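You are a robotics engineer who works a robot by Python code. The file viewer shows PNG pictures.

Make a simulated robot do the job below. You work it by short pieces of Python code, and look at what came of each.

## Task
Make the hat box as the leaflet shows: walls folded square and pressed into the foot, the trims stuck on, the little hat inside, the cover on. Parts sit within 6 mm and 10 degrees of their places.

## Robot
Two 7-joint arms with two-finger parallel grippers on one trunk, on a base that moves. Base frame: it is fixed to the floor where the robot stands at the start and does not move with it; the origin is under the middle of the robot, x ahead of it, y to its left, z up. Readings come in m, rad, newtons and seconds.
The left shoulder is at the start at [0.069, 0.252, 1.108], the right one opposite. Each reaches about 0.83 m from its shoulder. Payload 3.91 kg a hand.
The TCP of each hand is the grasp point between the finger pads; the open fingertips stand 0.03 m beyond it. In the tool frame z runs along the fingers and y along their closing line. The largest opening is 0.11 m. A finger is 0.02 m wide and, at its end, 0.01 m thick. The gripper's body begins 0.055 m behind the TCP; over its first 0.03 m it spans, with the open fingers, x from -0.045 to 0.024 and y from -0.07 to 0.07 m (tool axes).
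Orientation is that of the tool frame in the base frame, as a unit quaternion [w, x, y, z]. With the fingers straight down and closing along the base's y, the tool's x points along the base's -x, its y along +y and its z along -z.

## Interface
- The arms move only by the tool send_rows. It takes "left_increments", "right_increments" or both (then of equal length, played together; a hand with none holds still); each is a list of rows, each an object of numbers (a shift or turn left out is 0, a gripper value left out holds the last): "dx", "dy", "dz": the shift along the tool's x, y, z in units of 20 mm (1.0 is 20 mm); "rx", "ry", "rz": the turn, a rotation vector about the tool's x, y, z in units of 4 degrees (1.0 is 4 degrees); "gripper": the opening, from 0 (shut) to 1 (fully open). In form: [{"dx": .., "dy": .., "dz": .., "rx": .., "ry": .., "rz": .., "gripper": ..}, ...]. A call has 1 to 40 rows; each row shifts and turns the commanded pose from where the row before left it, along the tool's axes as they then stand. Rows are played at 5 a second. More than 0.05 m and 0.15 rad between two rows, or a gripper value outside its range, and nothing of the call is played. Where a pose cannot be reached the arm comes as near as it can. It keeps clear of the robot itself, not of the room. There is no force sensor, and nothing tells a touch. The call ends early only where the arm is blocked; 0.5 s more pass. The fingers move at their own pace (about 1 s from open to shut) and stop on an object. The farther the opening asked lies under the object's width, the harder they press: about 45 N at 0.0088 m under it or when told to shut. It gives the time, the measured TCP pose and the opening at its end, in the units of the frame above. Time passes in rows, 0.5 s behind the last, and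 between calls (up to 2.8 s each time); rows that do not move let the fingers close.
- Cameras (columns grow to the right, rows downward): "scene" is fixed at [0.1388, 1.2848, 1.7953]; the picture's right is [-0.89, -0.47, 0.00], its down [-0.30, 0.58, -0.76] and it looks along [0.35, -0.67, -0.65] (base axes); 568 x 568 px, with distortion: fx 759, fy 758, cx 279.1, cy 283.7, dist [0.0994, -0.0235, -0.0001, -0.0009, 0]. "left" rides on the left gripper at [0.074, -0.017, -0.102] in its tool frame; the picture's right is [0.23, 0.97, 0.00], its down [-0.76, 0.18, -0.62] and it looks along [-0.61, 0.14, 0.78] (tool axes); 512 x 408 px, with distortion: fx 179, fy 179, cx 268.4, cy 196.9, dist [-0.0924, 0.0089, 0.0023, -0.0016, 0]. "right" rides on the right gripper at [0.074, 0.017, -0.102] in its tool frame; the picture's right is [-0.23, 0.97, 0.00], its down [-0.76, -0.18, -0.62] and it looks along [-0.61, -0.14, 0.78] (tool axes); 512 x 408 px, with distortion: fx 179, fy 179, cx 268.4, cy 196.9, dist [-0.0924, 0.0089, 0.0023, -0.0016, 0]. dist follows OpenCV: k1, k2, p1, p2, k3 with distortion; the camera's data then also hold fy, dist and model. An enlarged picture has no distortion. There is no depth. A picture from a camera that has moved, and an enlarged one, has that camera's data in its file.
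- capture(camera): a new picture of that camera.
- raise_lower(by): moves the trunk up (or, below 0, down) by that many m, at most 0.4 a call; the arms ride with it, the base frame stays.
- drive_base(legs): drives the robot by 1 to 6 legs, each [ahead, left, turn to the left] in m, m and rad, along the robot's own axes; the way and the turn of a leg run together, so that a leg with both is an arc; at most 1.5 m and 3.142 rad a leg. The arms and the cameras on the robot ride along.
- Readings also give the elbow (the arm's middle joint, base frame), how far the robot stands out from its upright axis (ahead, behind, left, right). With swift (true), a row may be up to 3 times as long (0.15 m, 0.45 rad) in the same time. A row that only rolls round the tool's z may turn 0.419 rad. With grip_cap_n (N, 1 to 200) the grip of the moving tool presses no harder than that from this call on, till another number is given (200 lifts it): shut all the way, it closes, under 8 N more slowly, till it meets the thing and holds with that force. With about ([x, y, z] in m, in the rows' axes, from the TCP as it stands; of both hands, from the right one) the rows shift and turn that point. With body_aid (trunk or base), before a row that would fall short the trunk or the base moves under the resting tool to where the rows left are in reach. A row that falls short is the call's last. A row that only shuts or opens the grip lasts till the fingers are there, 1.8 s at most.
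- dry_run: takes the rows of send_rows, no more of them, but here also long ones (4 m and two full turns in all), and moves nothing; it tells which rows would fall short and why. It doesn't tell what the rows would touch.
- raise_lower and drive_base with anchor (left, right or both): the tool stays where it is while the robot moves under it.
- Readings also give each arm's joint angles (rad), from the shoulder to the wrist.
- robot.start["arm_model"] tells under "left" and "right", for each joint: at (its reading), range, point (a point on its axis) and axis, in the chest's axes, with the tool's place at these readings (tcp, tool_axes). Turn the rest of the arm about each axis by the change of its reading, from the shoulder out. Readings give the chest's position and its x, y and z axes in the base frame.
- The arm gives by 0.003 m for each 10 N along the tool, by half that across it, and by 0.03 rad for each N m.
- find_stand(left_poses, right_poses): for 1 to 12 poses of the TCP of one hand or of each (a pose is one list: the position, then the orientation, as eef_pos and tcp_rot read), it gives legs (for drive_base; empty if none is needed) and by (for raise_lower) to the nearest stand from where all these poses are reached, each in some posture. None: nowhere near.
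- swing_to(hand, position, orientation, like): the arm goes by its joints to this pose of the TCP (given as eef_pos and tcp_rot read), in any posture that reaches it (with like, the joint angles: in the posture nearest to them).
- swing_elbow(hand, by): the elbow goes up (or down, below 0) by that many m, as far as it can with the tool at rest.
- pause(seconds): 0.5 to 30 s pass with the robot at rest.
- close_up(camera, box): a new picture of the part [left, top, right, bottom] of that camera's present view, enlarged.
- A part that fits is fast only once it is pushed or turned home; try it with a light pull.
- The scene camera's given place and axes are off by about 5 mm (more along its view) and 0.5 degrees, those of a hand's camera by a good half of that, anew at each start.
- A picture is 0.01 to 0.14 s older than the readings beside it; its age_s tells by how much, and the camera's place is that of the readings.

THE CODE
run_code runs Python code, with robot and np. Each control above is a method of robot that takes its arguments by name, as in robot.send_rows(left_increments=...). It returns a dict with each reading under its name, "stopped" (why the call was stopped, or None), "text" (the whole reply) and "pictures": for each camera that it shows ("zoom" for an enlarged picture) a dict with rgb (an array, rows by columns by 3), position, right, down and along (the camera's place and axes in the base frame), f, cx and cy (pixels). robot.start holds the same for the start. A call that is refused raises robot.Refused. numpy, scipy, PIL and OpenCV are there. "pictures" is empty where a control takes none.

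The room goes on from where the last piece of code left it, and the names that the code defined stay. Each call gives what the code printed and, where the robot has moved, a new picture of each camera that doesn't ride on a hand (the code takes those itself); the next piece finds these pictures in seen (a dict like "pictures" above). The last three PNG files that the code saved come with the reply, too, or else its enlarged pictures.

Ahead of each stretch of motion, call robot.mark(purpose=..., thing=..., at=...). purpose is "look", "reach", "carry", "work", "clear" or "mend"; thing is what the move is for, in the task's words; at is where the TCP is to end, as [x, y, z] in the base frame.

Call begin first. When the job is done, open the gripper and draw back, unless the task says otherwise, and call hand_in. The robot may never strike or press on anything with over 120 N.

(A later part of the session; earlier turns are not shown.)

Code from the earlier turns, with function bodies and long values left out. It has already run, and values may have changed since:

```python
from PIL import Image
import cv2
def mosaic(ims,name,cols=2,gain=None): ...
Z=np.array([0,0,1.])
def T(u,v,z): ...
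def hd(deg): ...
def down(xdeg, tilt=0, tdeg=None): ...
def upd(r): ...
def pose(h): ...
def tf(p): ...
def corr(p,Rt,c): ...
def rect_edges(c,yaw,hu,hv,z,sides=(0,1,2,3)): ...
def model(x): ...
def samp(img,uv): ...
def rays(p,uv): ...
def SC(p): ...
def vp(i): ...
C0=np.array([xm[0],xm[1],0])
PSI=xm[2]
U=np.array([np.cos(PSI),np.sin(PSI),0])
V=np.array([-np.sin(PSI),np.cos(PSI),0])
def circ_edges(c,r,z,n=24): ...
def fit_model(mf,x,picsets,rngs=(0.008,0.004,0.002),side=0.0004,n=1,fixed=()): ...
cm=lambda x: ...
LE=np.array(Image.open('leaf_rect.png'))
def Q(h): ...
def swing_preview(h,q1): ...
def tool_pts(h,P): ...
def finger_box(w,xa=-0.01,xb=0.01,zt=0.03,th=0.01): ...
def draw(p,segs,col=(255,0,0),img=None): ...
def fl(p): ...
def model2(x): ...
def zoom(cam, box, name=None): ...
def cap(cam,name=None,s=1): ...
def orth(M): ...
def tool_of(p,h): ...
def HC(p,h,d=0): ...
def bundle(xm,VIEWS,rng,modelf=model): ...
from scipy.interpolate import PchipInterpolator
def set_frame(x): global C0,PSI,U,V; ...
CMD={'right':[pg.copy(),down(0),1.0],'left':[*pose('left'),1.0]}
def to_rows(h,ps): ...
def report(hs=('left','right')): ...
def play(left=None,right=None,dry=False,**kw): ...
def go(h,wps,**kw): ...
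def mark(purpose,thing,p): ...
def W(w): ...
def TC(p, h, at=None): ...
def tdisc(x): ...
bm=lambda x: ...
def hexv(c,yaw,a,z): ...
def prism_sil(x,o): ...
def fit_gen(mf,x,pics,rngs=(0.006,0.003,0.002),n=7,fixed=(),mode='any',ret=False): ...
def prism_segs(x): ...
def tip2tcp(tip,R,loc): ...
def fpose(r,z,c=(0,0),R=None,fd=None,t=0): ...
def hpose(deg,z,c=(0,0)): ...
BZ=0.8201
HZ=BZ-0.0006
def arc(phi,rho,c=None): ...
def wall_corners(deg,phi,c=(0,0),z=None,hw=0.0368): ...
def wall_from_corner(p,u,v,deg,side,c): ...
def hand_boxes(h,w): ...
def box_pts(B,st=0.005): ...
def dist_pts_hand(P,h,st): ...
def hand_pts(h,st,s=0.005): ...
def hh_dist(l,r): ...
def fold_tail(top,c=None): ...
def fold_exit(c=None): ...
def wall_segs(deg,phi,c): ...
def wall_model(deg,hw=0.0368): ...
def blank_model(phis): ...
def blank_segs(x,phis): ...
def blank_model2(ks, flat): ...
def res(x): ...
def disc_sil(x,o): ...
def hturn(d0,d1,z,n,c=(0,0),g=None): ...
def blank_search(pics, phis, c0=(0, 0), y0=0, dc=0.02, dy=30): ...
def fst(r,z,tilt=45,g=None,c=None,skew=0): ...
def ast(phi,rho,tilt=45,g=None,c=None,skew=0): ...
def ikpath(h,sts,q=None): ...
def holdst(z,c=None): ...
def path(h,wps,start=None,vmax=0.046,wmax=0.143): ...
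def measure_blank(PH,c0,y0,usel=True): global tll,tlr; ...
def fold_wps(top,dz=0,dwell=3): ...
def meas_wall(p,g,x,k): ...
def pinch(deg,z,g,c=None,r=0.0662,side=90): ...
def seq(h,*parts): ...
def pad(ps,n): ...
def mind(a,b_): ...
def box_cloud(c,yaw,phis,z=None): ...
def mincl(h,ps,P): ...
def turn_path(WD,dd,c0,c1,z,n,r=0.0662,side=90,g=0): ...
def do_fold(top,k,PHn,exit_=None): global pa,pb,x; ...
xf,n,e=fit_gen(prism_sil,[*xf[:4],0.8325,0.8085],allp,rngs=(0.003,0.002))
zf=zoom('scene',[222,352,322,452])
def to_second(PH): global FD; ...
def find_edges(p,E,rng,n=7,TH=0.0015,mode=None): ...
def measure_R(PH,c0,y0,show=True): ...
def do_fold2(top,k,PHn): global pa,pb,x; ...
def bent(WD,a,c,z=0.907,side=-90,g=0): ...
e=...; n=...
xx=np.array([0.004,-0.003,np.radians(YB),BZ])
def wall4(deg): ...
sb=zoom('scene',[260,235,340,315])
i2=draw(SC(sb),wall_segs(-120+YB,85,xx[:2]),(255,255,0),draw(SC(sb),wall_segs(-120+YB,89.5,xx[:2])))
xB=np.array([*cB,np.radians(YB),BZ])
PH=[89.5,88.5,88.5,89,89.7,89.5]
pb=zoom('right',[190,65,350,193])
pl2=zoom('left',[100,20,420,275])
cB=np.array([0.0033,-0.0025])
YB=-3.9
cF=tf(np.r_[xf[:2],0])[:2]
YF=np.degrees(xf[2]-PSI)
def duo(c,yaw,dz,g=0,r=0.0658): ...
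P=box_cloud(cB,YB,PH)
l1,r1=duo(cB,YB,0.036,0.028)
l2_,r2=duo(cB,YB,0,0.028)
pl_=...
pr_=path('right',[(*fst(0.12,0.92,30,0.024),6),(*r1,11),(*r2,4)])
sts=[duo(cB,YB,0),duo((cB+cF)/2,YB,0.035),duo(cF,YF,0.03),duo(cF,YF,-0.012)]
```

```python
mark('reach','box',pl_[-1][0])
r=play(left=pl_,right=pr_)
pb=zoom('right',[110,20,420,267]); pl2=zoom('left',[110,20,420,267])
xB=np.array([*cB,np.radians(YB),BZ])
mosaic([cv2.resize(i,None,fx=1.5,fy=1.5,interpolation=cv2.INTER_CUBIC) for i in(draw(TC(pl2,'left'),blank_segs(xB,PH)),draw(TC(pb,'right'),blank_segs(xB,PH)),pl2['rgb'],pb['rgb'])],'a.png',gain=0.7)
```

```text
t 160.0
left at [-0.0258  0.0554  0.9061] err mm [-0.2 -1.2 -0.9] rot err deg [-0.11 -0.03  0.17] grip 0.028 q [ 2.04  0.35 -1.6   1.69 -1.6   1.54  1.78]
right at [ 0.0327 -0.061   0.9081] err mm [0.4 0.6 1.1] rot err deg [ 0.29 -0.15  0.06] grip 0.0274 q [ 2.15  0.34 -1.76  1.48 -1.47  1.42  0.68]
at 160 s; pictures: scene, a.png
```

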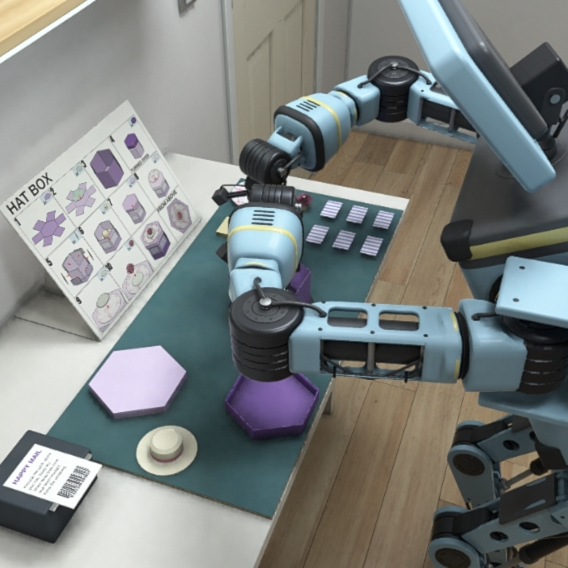

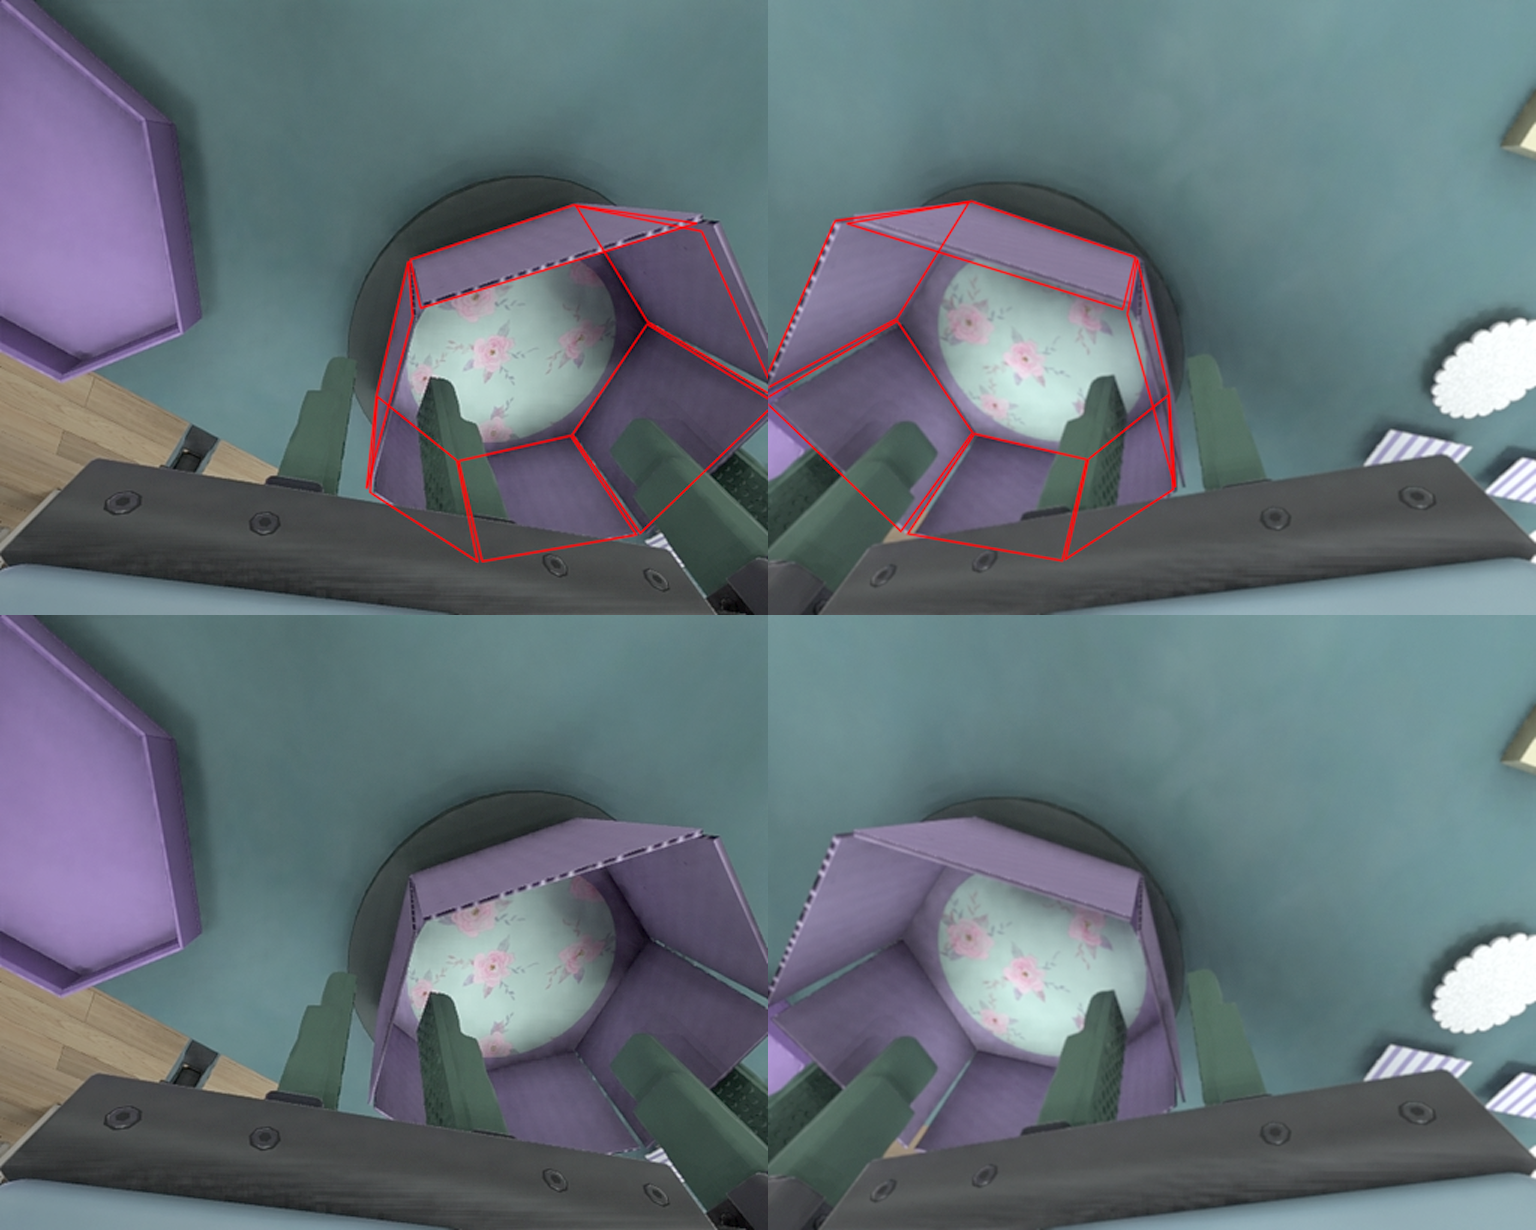

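```python
def duo_path(keys,r=0.0652,g=0):
    # keys: (c,yaw,dz,n)
    t=np.r_[0,np.cumsum([k[3] for k in keys[1:]])]; Y=np.array([[*k[0],k[1],k[2]] for k in keys])
    y=PchipInterpolator(np.r_[-0.01,t,t[-1]+0.01],np.vstack([Y[0],Y,Y[-1]]))(np.arange(1,t[-1]+1))
    d=[duo(v[:2],v[2],v[3],g,r) for v in y]; return [a for a,b_ in d],[b_ for a,b_ in d]
l0,r0=duo(cB,YB,0,0,0.0652)
la,ra=duo_path([(cB,YB,0,0),(cB+(cF-cB)*0.06,YB,0.024,4),(cB+(cF-cB)*0.55,(YB+YF)/2,0.036,5),(cF,YF,0.020,7)])
pl_=path('left',[(*l0,2),(None,None,None,2)])+la; pr_=path('right',[(*r0,2),(None,None,None,2)])+ra
mark('carry','box',pl_[-1][0])
r=play(left=pl_,right=pr_)
pb=zoom('right',[170,40,400,223]); pl2=zoom('left',[140,40,370,223]); sb=zoom('scene',[210,320,335,445])
def box_segs(c,yaw,dz,phis=[90]*6):
    out=[]
    for k,ph in enumerate(phis):
        w=wall_corners(60*k+yaw,ph,c,HZ+dz); out+=[(w[i],w[(i+1)%4]) for i in range(4)]
    return out
def ov(p,c,yaw,dz): return draw(p,prism_segs(xf),(255,255,0),draw(p,box_segs(c,yaw,dz)))
mosaic([cv2.resize(i,None,fx=1.5,fy=1.5,interpolation=cv2.INTER_CUBIC) for i in(ov(TC(pl2,'left'),cF,YF,0.02),ov(TC(pb,'right'),cF,YF,0.02),pl2['rgb'],pb['rgb'])],'a.png',gain=0.7)
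Image.fromarray(ov(SC(sb),cF,YF,0.02)).save('b.png')
```

```text
t 165.7
left at [-0.1164  0.277   0.9278] err mm [-1.2  1.2  0.8] rot err deg [-0.04  0.11 -0.02] grip 0.0003 q [ 2.07  1.1  -1.57  2.24 -1.57  1.57  1.64]
right at [-0.0529  0.1625  0.9257] err mm [-0.3  1.1 -1.3] rot err deg [ 0.33  0.11 -0.02] grip 0.0 q [ 2.18 -0.24 -1.71  1.18 -1.4   1.45  0.9 ]
at 166 s; pictures: scene, a.png, b.png
```

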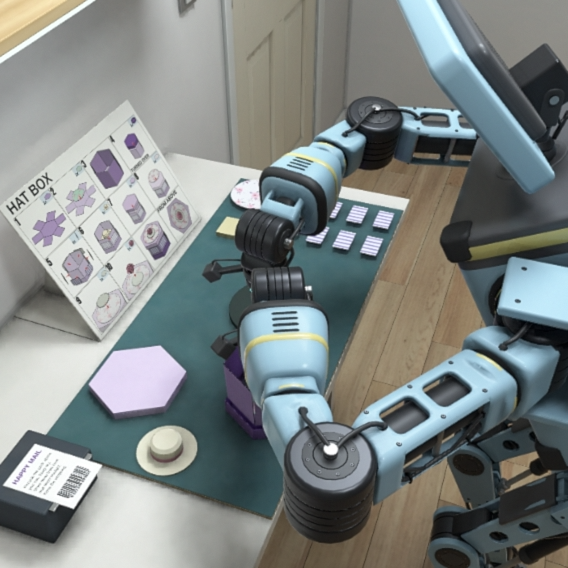

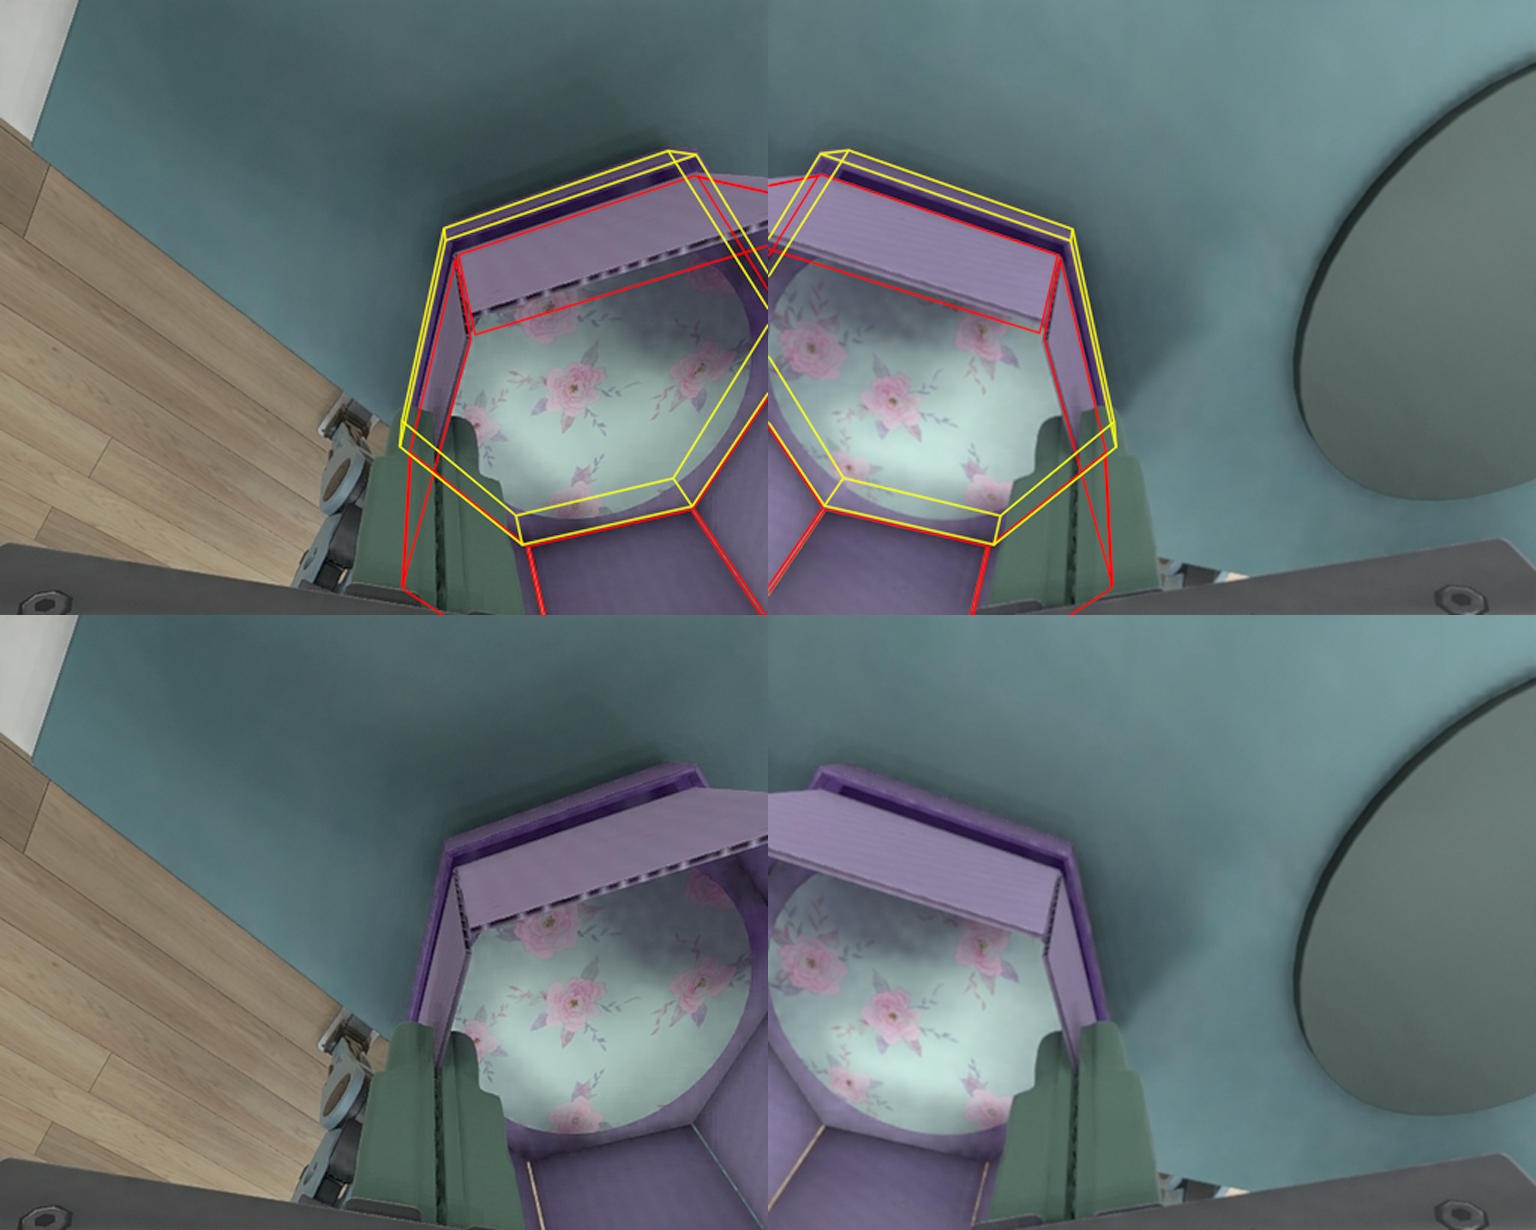

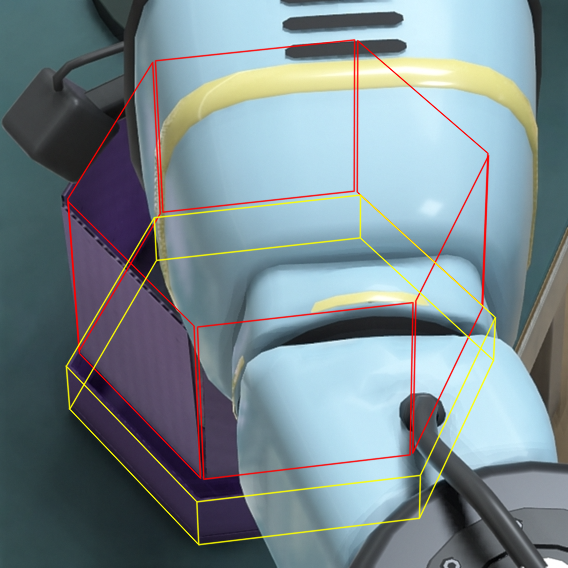

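```python
la,ra=duo_path([(cF,YF,0.020,0),(cF,YF,0.009,4),(cF,YF,-0.001,4)])
mark('work','box',la[-1][0])
r=play(left=la,right=ra)
def look_foot(dz):
    pb=zoom('right',[170,40,400,223]); pl2=zoom('left',[140,40,370,223]); sb=zoom('scene',[205,345,295,435])
    mosaic([ov(TC(pl2,'left'),cF,YF,dz),ov(TC(pb,'right'),cF,YF,dz),ov(SC(sb),cF,YF,dz),pl2['rgb'],pb['rgb'],sb['rgb']],'a.png',cols=3,gain=0.7)
look_foot(-0.001)
```

```text
t 167.7
left at [-0.1151  0.276   0.9065] err mm [0.  0.2 0.5] rot err deg [ 0.07  0.14 -0.02] grip 0.0003 q [ 2.02  1.09 -1.59  2.24 -1.62  1.54  1.64]
right at [-0.0524  0.1611  0.9052] err mm [ 0.2 -0.3 -0.8] rot err deg [ 0.18  0.18 -0.02] grip 0.0 q [ 2.15 -0.24 -1.74  1.17 -1.42  1.43  0.9 ]
at 168 s; pictures: scene, a.png
```

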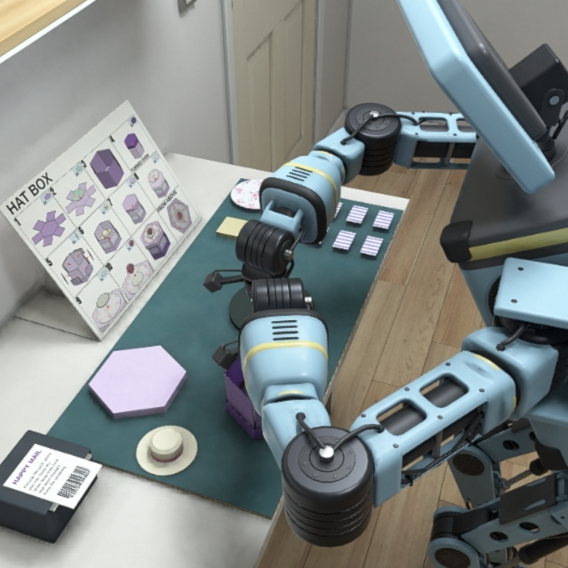

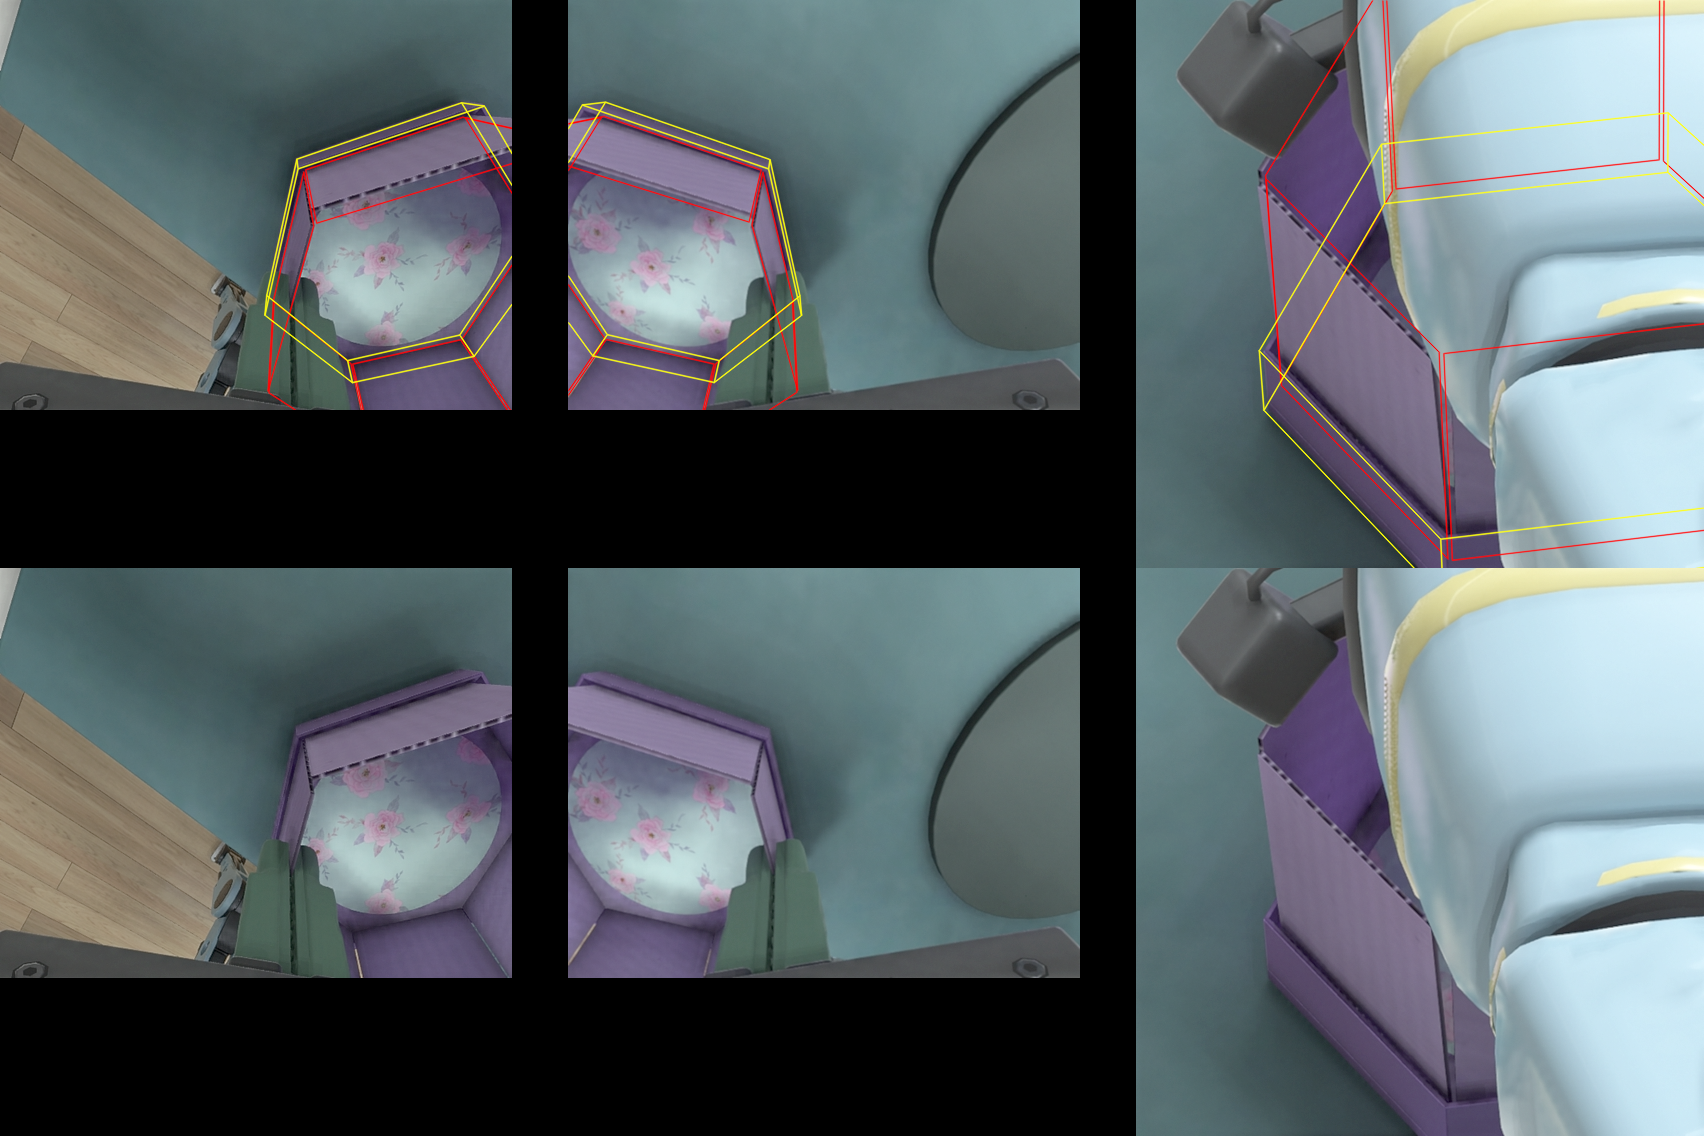

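```python
la,ra=duo_path([(cF,YF,-0.001,0),(cF,YF,-0.0128,4),(cF,YF,-0.0128,2)])
mark('work','box',la[-1][0])
r=play(left=la,right=ra)
look_foot(-0.0073)
```

```text
t 169.0
left at [-0.115   0.2759  0.9   ] err mm [0.2 0.1 5.8] rot err deg [-0.14  0.07  0.13] grip 0.0003 q [ 2.01  1.09 -1.59  2.23 -1.64  1.53  1.63]
right at [-0.0525  0.1612  0.9002] err mm [ 0.1 -0.2  6. ] rot err deg [ 0.14 -0.07  0.09] grip 0.0 q [ 2.14 -0.25 -1.75  1.16 -1.43  1.42  0.9 ]
at 169 s; pictures: scene, a.png
```

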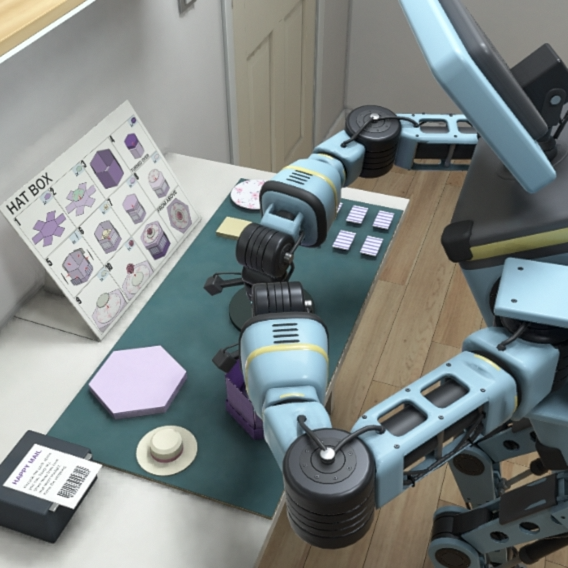

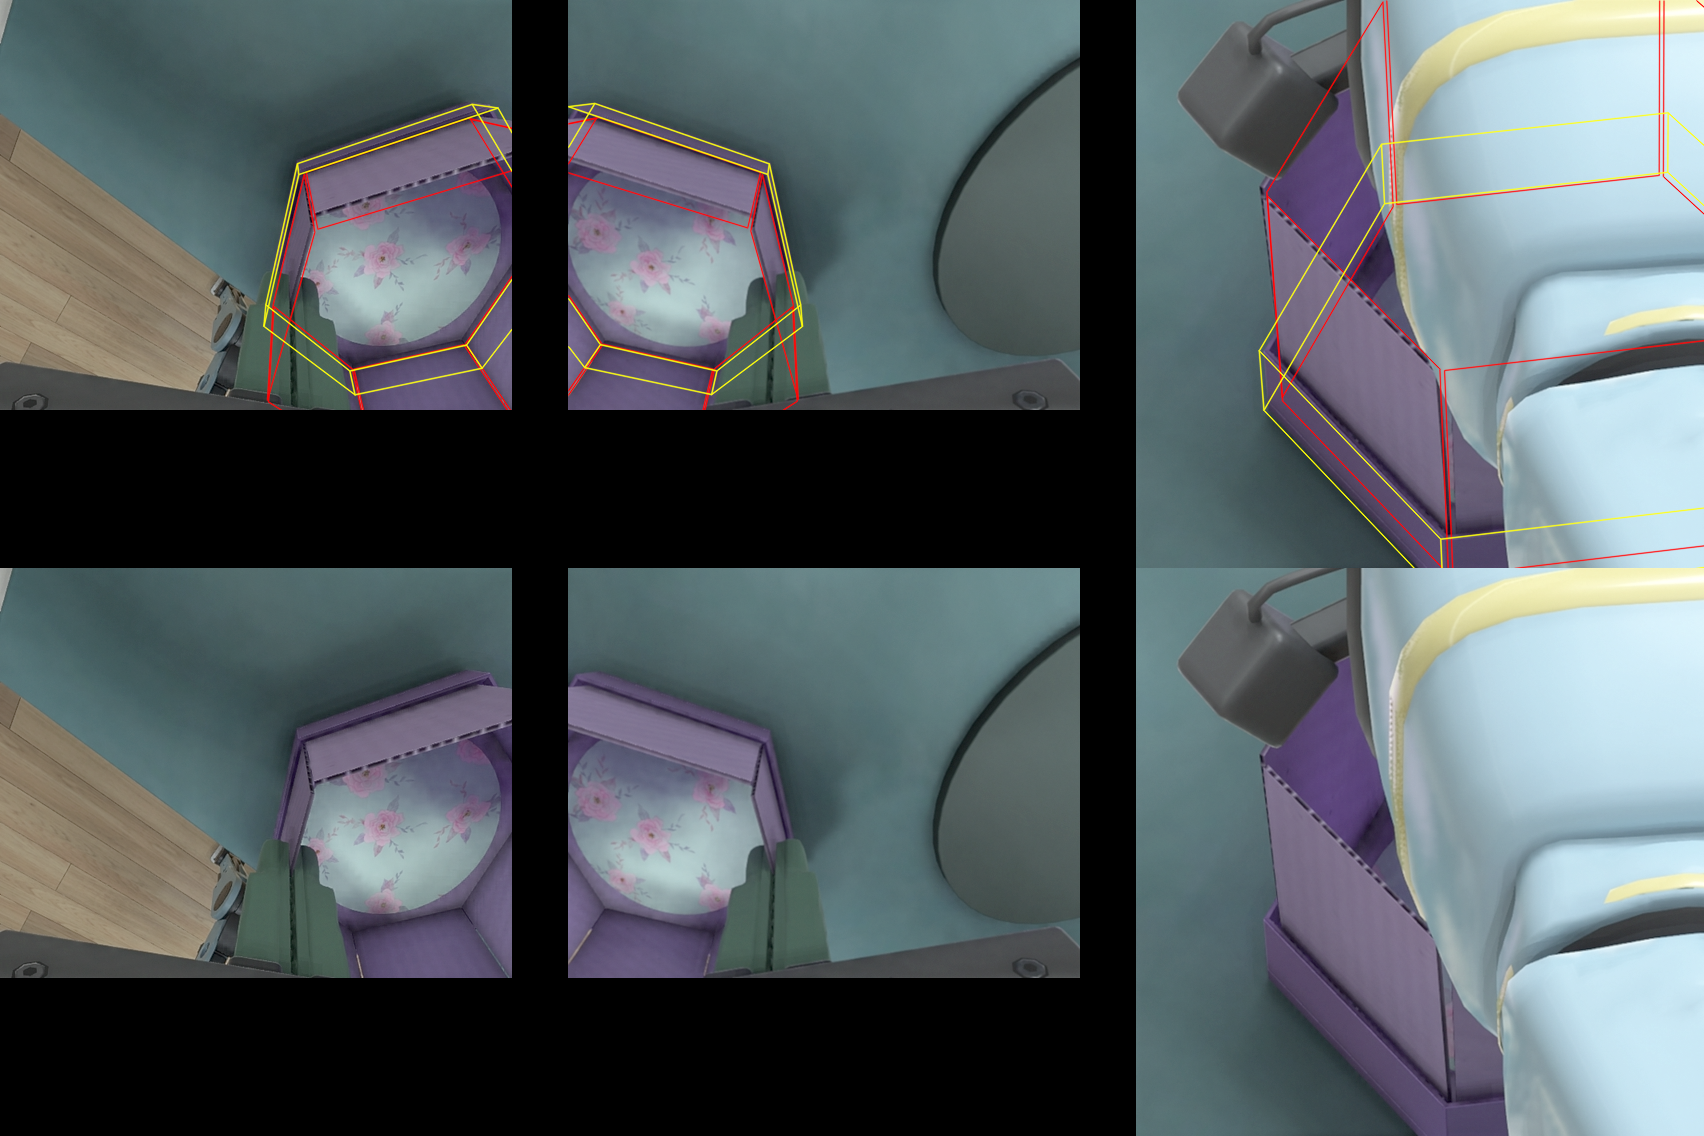

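```python
pprev=zoom('left',[230,70,370,182])
la,ra=duo_path([(cF,YF,-0.0128,0),(cF,YF,0.005,4)])
mark('carry','box',duo((0,0),0,0.003)[0][0])
r=play(left=la,right=ra)
look_foot(0.005)
mosaic([pprev['rgb'],zoom('left',[230,70,370,182])['rgb']],'b.png',gain=0.6)
```

```text
t 170.3
left at [-0.1146  0.2763  0.9108] err mm [ 0.6  0.5 -1.2] rot err deg [-0.04  0.11  0.24] grip 0.0003 q [ 2.03  1.09 -1.57  2.24 -1.61  1.56  1.64]
right at [-0.0529  0.1615  0.9108] err mm [-0.3  0.1 -1.2] rot err deg [ 0.14 -0.07  0.09] grip 0.0 q [ 2.16 -0.24 -1.73  1.18 -1.42  1.43  0.91]
at 170 s; pictures: scene, a.png, b.png
```

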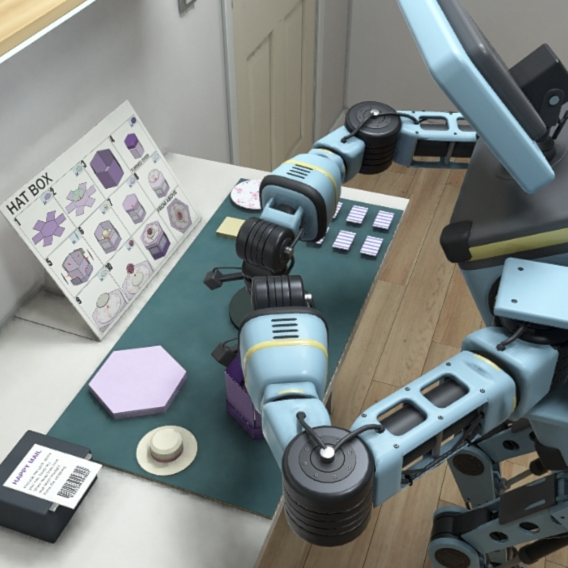

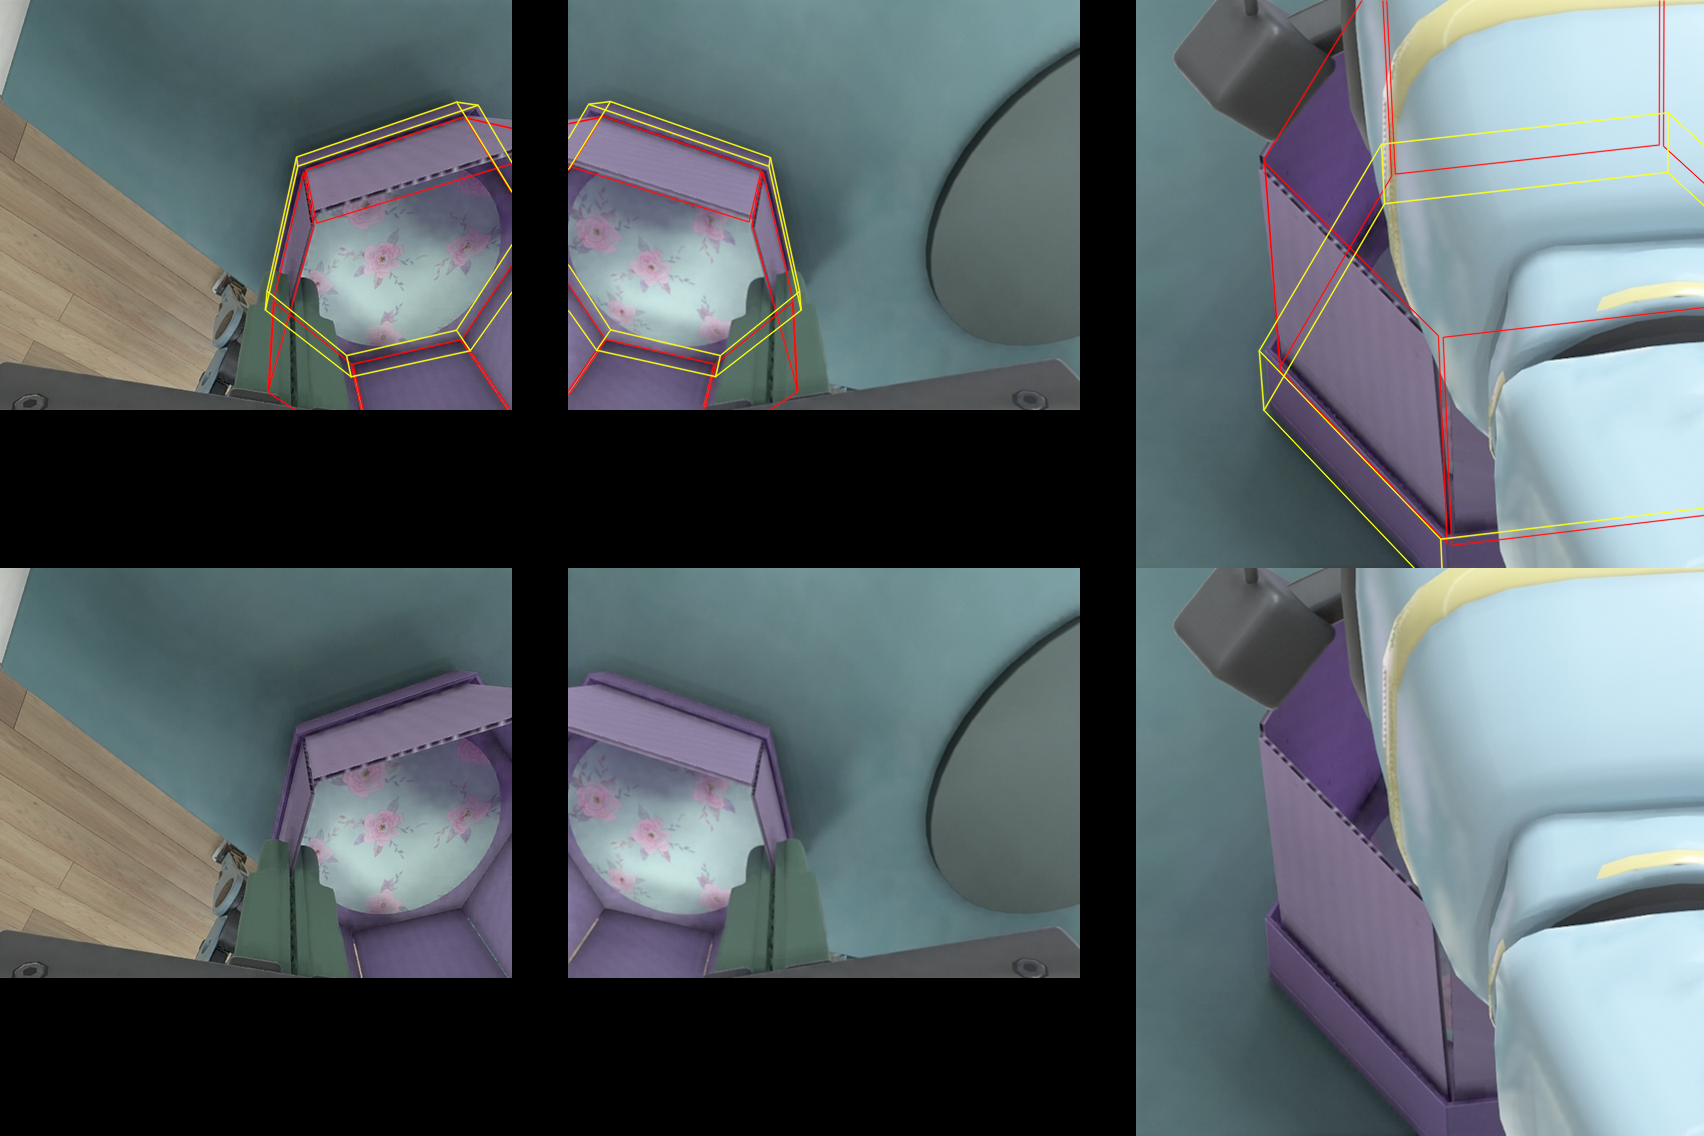

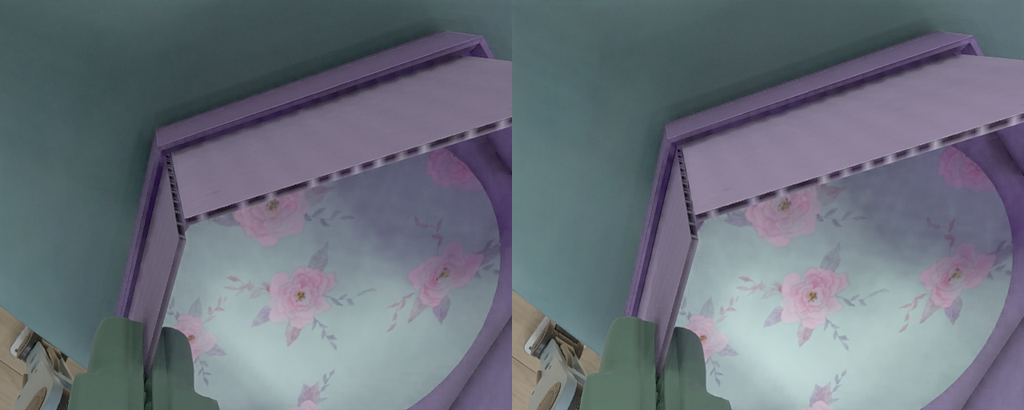

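```python
p=SC(zf)
# inner floor corners in the rectified picture taken earlier (plane z = rim top)
def from_rect(px,py): return np.array([xf[0],xf[1],xf[4]])-V*(-0.09+px*0.0002)-U*(-0.09+py*0.0002)
o=np.array(p['position'])
for (px,py),k in (((1466-900,165),0),((1645-900,491),5)):
    X=from_rect(px,py); d=X-o
    for a in(0.0655,0.066,0.0665):
        vtx=hexv(xf[:2],xf[2],a,0)[k]; t=((vtx-o)[:2]@d[:2])/(d[:2]@d[:2]); Y=o+t*d; print(k,a,Y[2].round(4),np.linalg.norm((Y-vtx)[:2]).round(4))
def cyl_sil(x,o):
    E=[]
    for (a,b_,n),(a2,b2,_) in zip(circ_edges(x[:2],x[2],x[3],48),circ_edges(x[:2],x[2],x[4],48)):
        E.append((a,b_,n))
        if np.dot(o-a,n)>0.08*np.linalg.norm(o-a)*3: E.append((a2,b2,n))
    return E
pr=zoom('right',[320,30,512,183]); sp=zoom('scene',[215,270,295,350])
xp,n,e=fit_gen(cyl_sil,[C0[0],C0[1],0.083,0.8188,0.8085],[TC(pr,'right'),SC(sp),SC(zf)],rngs=(0.004,0.002,0.0012),n=1); print(tf(np.r_[xp[:2],0]),xp[2:],n,e)
def cyl_segs(x):
    a=np.linspace(0,2*np.pi,61); out=[]
    for z in x[3:5]:
        Pp=np.c_[x[0]+x[2]*np.cos(a),x[1]+x[2]*np.sin(a),np.full(61,z)]; out+=list(zip(Pp[:-1],Pp[1:]))
    return out
LE4=cv2.resize(LE[125:480,1195:1585],None,fx=1.6,fy=1.6,interpolation=cv2.INTER_CUBIC); LE5=cv2.resize(LE[485:845,430:820],None,fx=1.6,fy=1.6,interpolation=cv2.INTER_CUBIC)
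mosaic([draw(TC(pr,'right'),cyl_segs(xp)),draw(SC(sp),cyl_segs(xp)),LE4,LE5],'a.png',gain=0.8)
```

```text
0 0.0655 0.8133 0.0003
0 0.066 0.8128 0.0006
0 0.0665 0.8123 0.0009
5 0.0655 0.8135 0.0005
5 0.066 0.8129 0.0003
5 0.0665 0.8123 0.0001
Traceback (most recent call last):
  File "code76", line 16, in <module>
    xp,n,e=fit_gen(cyl_sil,[C0[0],C0[1],0.083,0.8188,0.8085],[TC(pr,'right'),SC(sp),SC(zf)],rngs=(0.004,0.002,0.0012),n=1); print(tf(np.r_[xp[:2],0]),xp[2:],n,e)
           ~~~~~~~^^^^^^^^^^^^^^^^^^^^^^^^^^^^^^^^^^^^^^^^^^^^^^^^^^^^^^^^^^^^^^^^^^^^^^^^^^^^^^^^^^^^^^^^^^^^^^^^^^^^^^^^
  File "code28", line 23, in fit_gen
    s=least_squares(res,x[fr],loss='cauchy',x_scale=1e-3); x[fr]=s.x
  File "code28", line 21, in res
    nn=np.cross(D,B[ei]-A[ei]); nn/=np.linalg.norm(nn,axis=1)[:,None]; out.append(((A[ei]-o)*nn).sum(1)/0.0002)
                  ~^^^^
IndexError: index 65 is out of bounds for axis 0 with size 65
at 170 s; pictures: 444_zoom.png, 445_zoom.png
```

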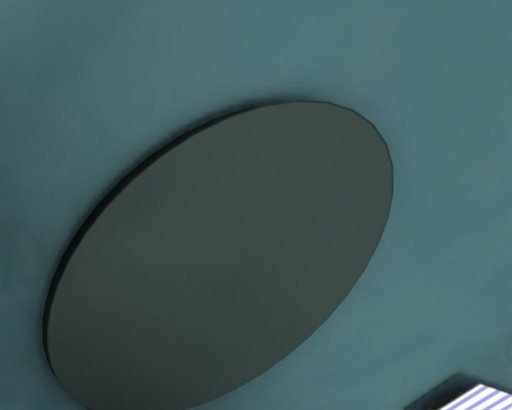

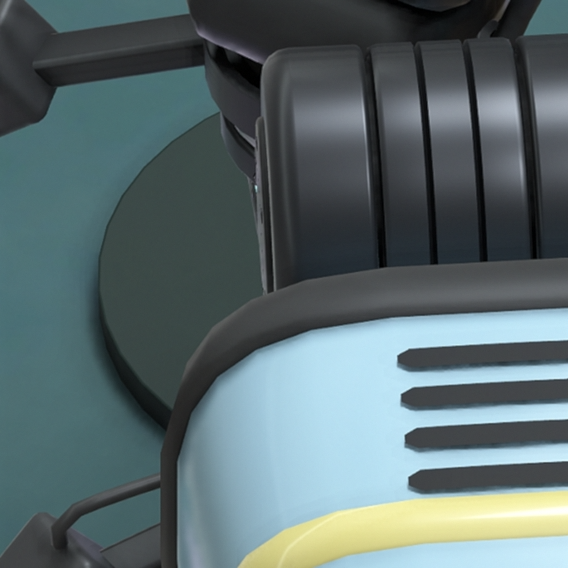

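```python
la,ra=duo_path([(cF,YF,0.005,0),(cF,YF,-0.007,3),(cF,YF,-0.0168,4),(cF,YF,-0.0168,5)])
mark('mend','foot',la[-1][0])
r=play(left=la,right=ra)
p_in=zoom('scene',[205,345,295,435]); l_in=zoom('left',[230,70,370,182])
la,ra=duo_path([(cF,YF,-0.0168,0),(cF,YF,0.003,4)])
r=play(left=la,right=ra)
mosaic([ov(SC(p_in),cF,YF,-0.007),ov(SC(zoom('scene',[205,345,295,435])),cF,YF,0.003),l_in['rgb'],zoom('left',[230,70,370,182])['rgb']],'a.png',gain=0.6)
```

```text
t 172.8
left at [-0.1164  0.2733  0.8993] err mm [-1.2 -2.5  9.1] rot err deg [ 0.29  0.22 -0.02] grip 0.0003 q [ 2.01  1.08 -1.6   2.22 -1.64  1.52  1.64]
right at [-0.0544  0.1609  0.9006] err mm [-1.7 -0.4 10.4] rot err deg [ 0.14 -0.07 -0.02] grip 0.0 q [ 2.13 -0.25 -1.75  1.16 -1.44  1.42  0.9 ]
t 174.1
left at [-0.1157  0.2752  0.9118] err mm [-0.5 -0.6  1.8] rot err deg [ 0.18  0.18 -0.02] grip 0.0003 q [ 2.03  1.09 -1.58  2.24 -1.61  1.55  1.64]
right at [-0.0521  0.1612  0.9088] err mm [ 0.5 -0.1 -1.2] rot err deg [ 0.14 -0.07 -0.13] grip 0.0 q [ 2.15 -0.24 -1.74  1.18 -1.43  1.43  0.9 ]
at 174 s; pictures: scene, a.png
```

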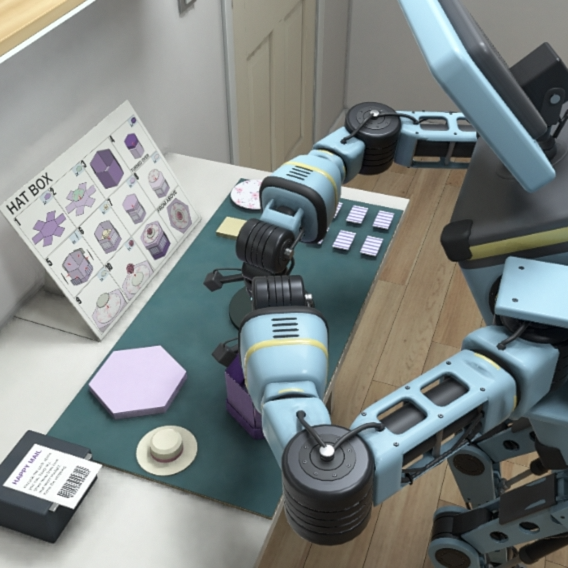

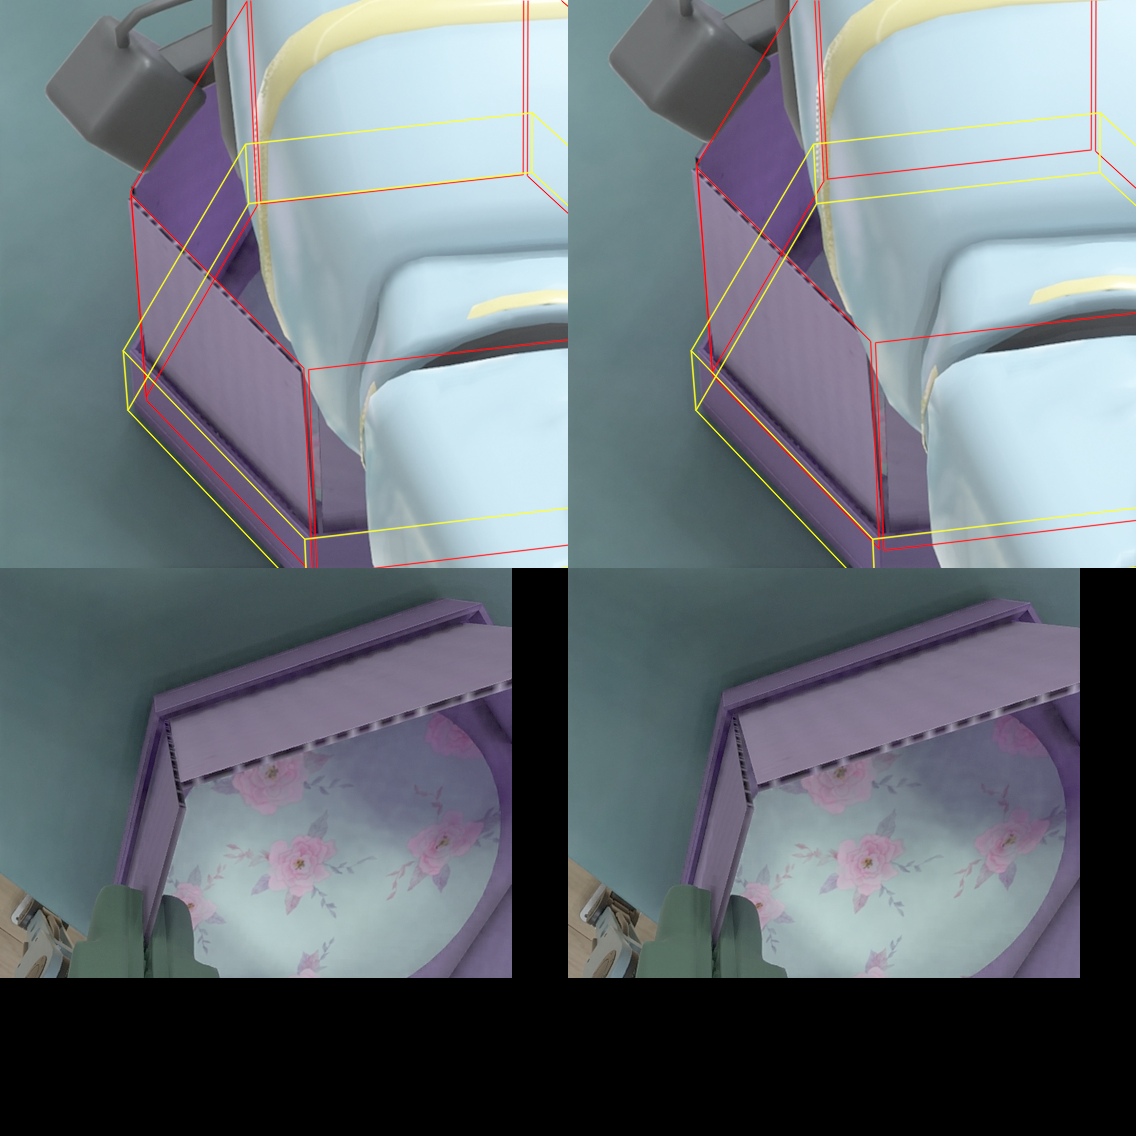

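```python
DZF=-0.007
la,ra=duo_path([(cF,YF,0.003,0),(cF,YF,DZF,3)])
lo,ro=duo(cF,YF,DZF,0.024,0.0655); lu,ru=duo(cF,YF,DZF+0.033,0.024,0.0655)
ctr=T(cF[0],cF[1],0)
pl_=la+path('left',[(*lo,2),(None,None,None,1),(*lu,4),(None,None,None,3),(ctr+Z*0.925,None,W(0.012),5),(ctr+Z*0.848,None,None,5),(ctr+Z*0.829,None,None,4),(None,None,None,6)],start=la[-1])
pr_=ra+path('right',[(*ro,2),(None,None,None,1),(*ru,4),(ru[0]+hd(-60)*0.085,None,None,5)],start=ra[-1])
P=box_cloud(cF,YF,[89]*6,HZ+DZF)
print(len(pl_),mind(pl_,pr_),mincl('left',pl_,P),mincl('right',pr_,P))
mark('mend','foot',pl_[-1][0])
r=play(left=pl_,right=pr_)
pb=zoom('right',[150,30,400,229]); sb=zoom('scene',[205,330,325,450])
mosaic([ov(TC(pb,'right'),cF,YF,DZF),ov(SC(sb),cF,YF,DZF),pb['rgb'],sb['rgb']],'a.png',gain=0.6)
```

```text
33 14.4 [-1, -1, -1, 5, 11, 11, 11, 11, 14, 17, 17, 17, 17, 13, 13, 27, 44, 51, 50, 46, 42, 24, 13, 9, 8, 8, 8, 8, 8, 8, 8, 8, 8] [-1, -1, -1, 5, 11, 11, 11, 11, 14, 17, 14, 15, 35, 55, 64]
t 181.9
left at [-0.0828  0.2188  0.8444] err mm [ 1.1  0.2 15.4] rot err deg [-0.32  0.26 -0.02] grip 0.0119 q [ 1.93  0.86 -1.68  2.07 -1.75  1.43  1.72]
right at [-0.0078  0.0863  0.9302] err mm [ 2.2 -1.3 -2.8] rot err deg [ 0.11  0.04 -0.02] grip 0.0245 q [ 2.19 -0.04 -1.73  1.27 -1.4   1.45  0.8 ]
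at 182 s; pictures: scene, a.png
```

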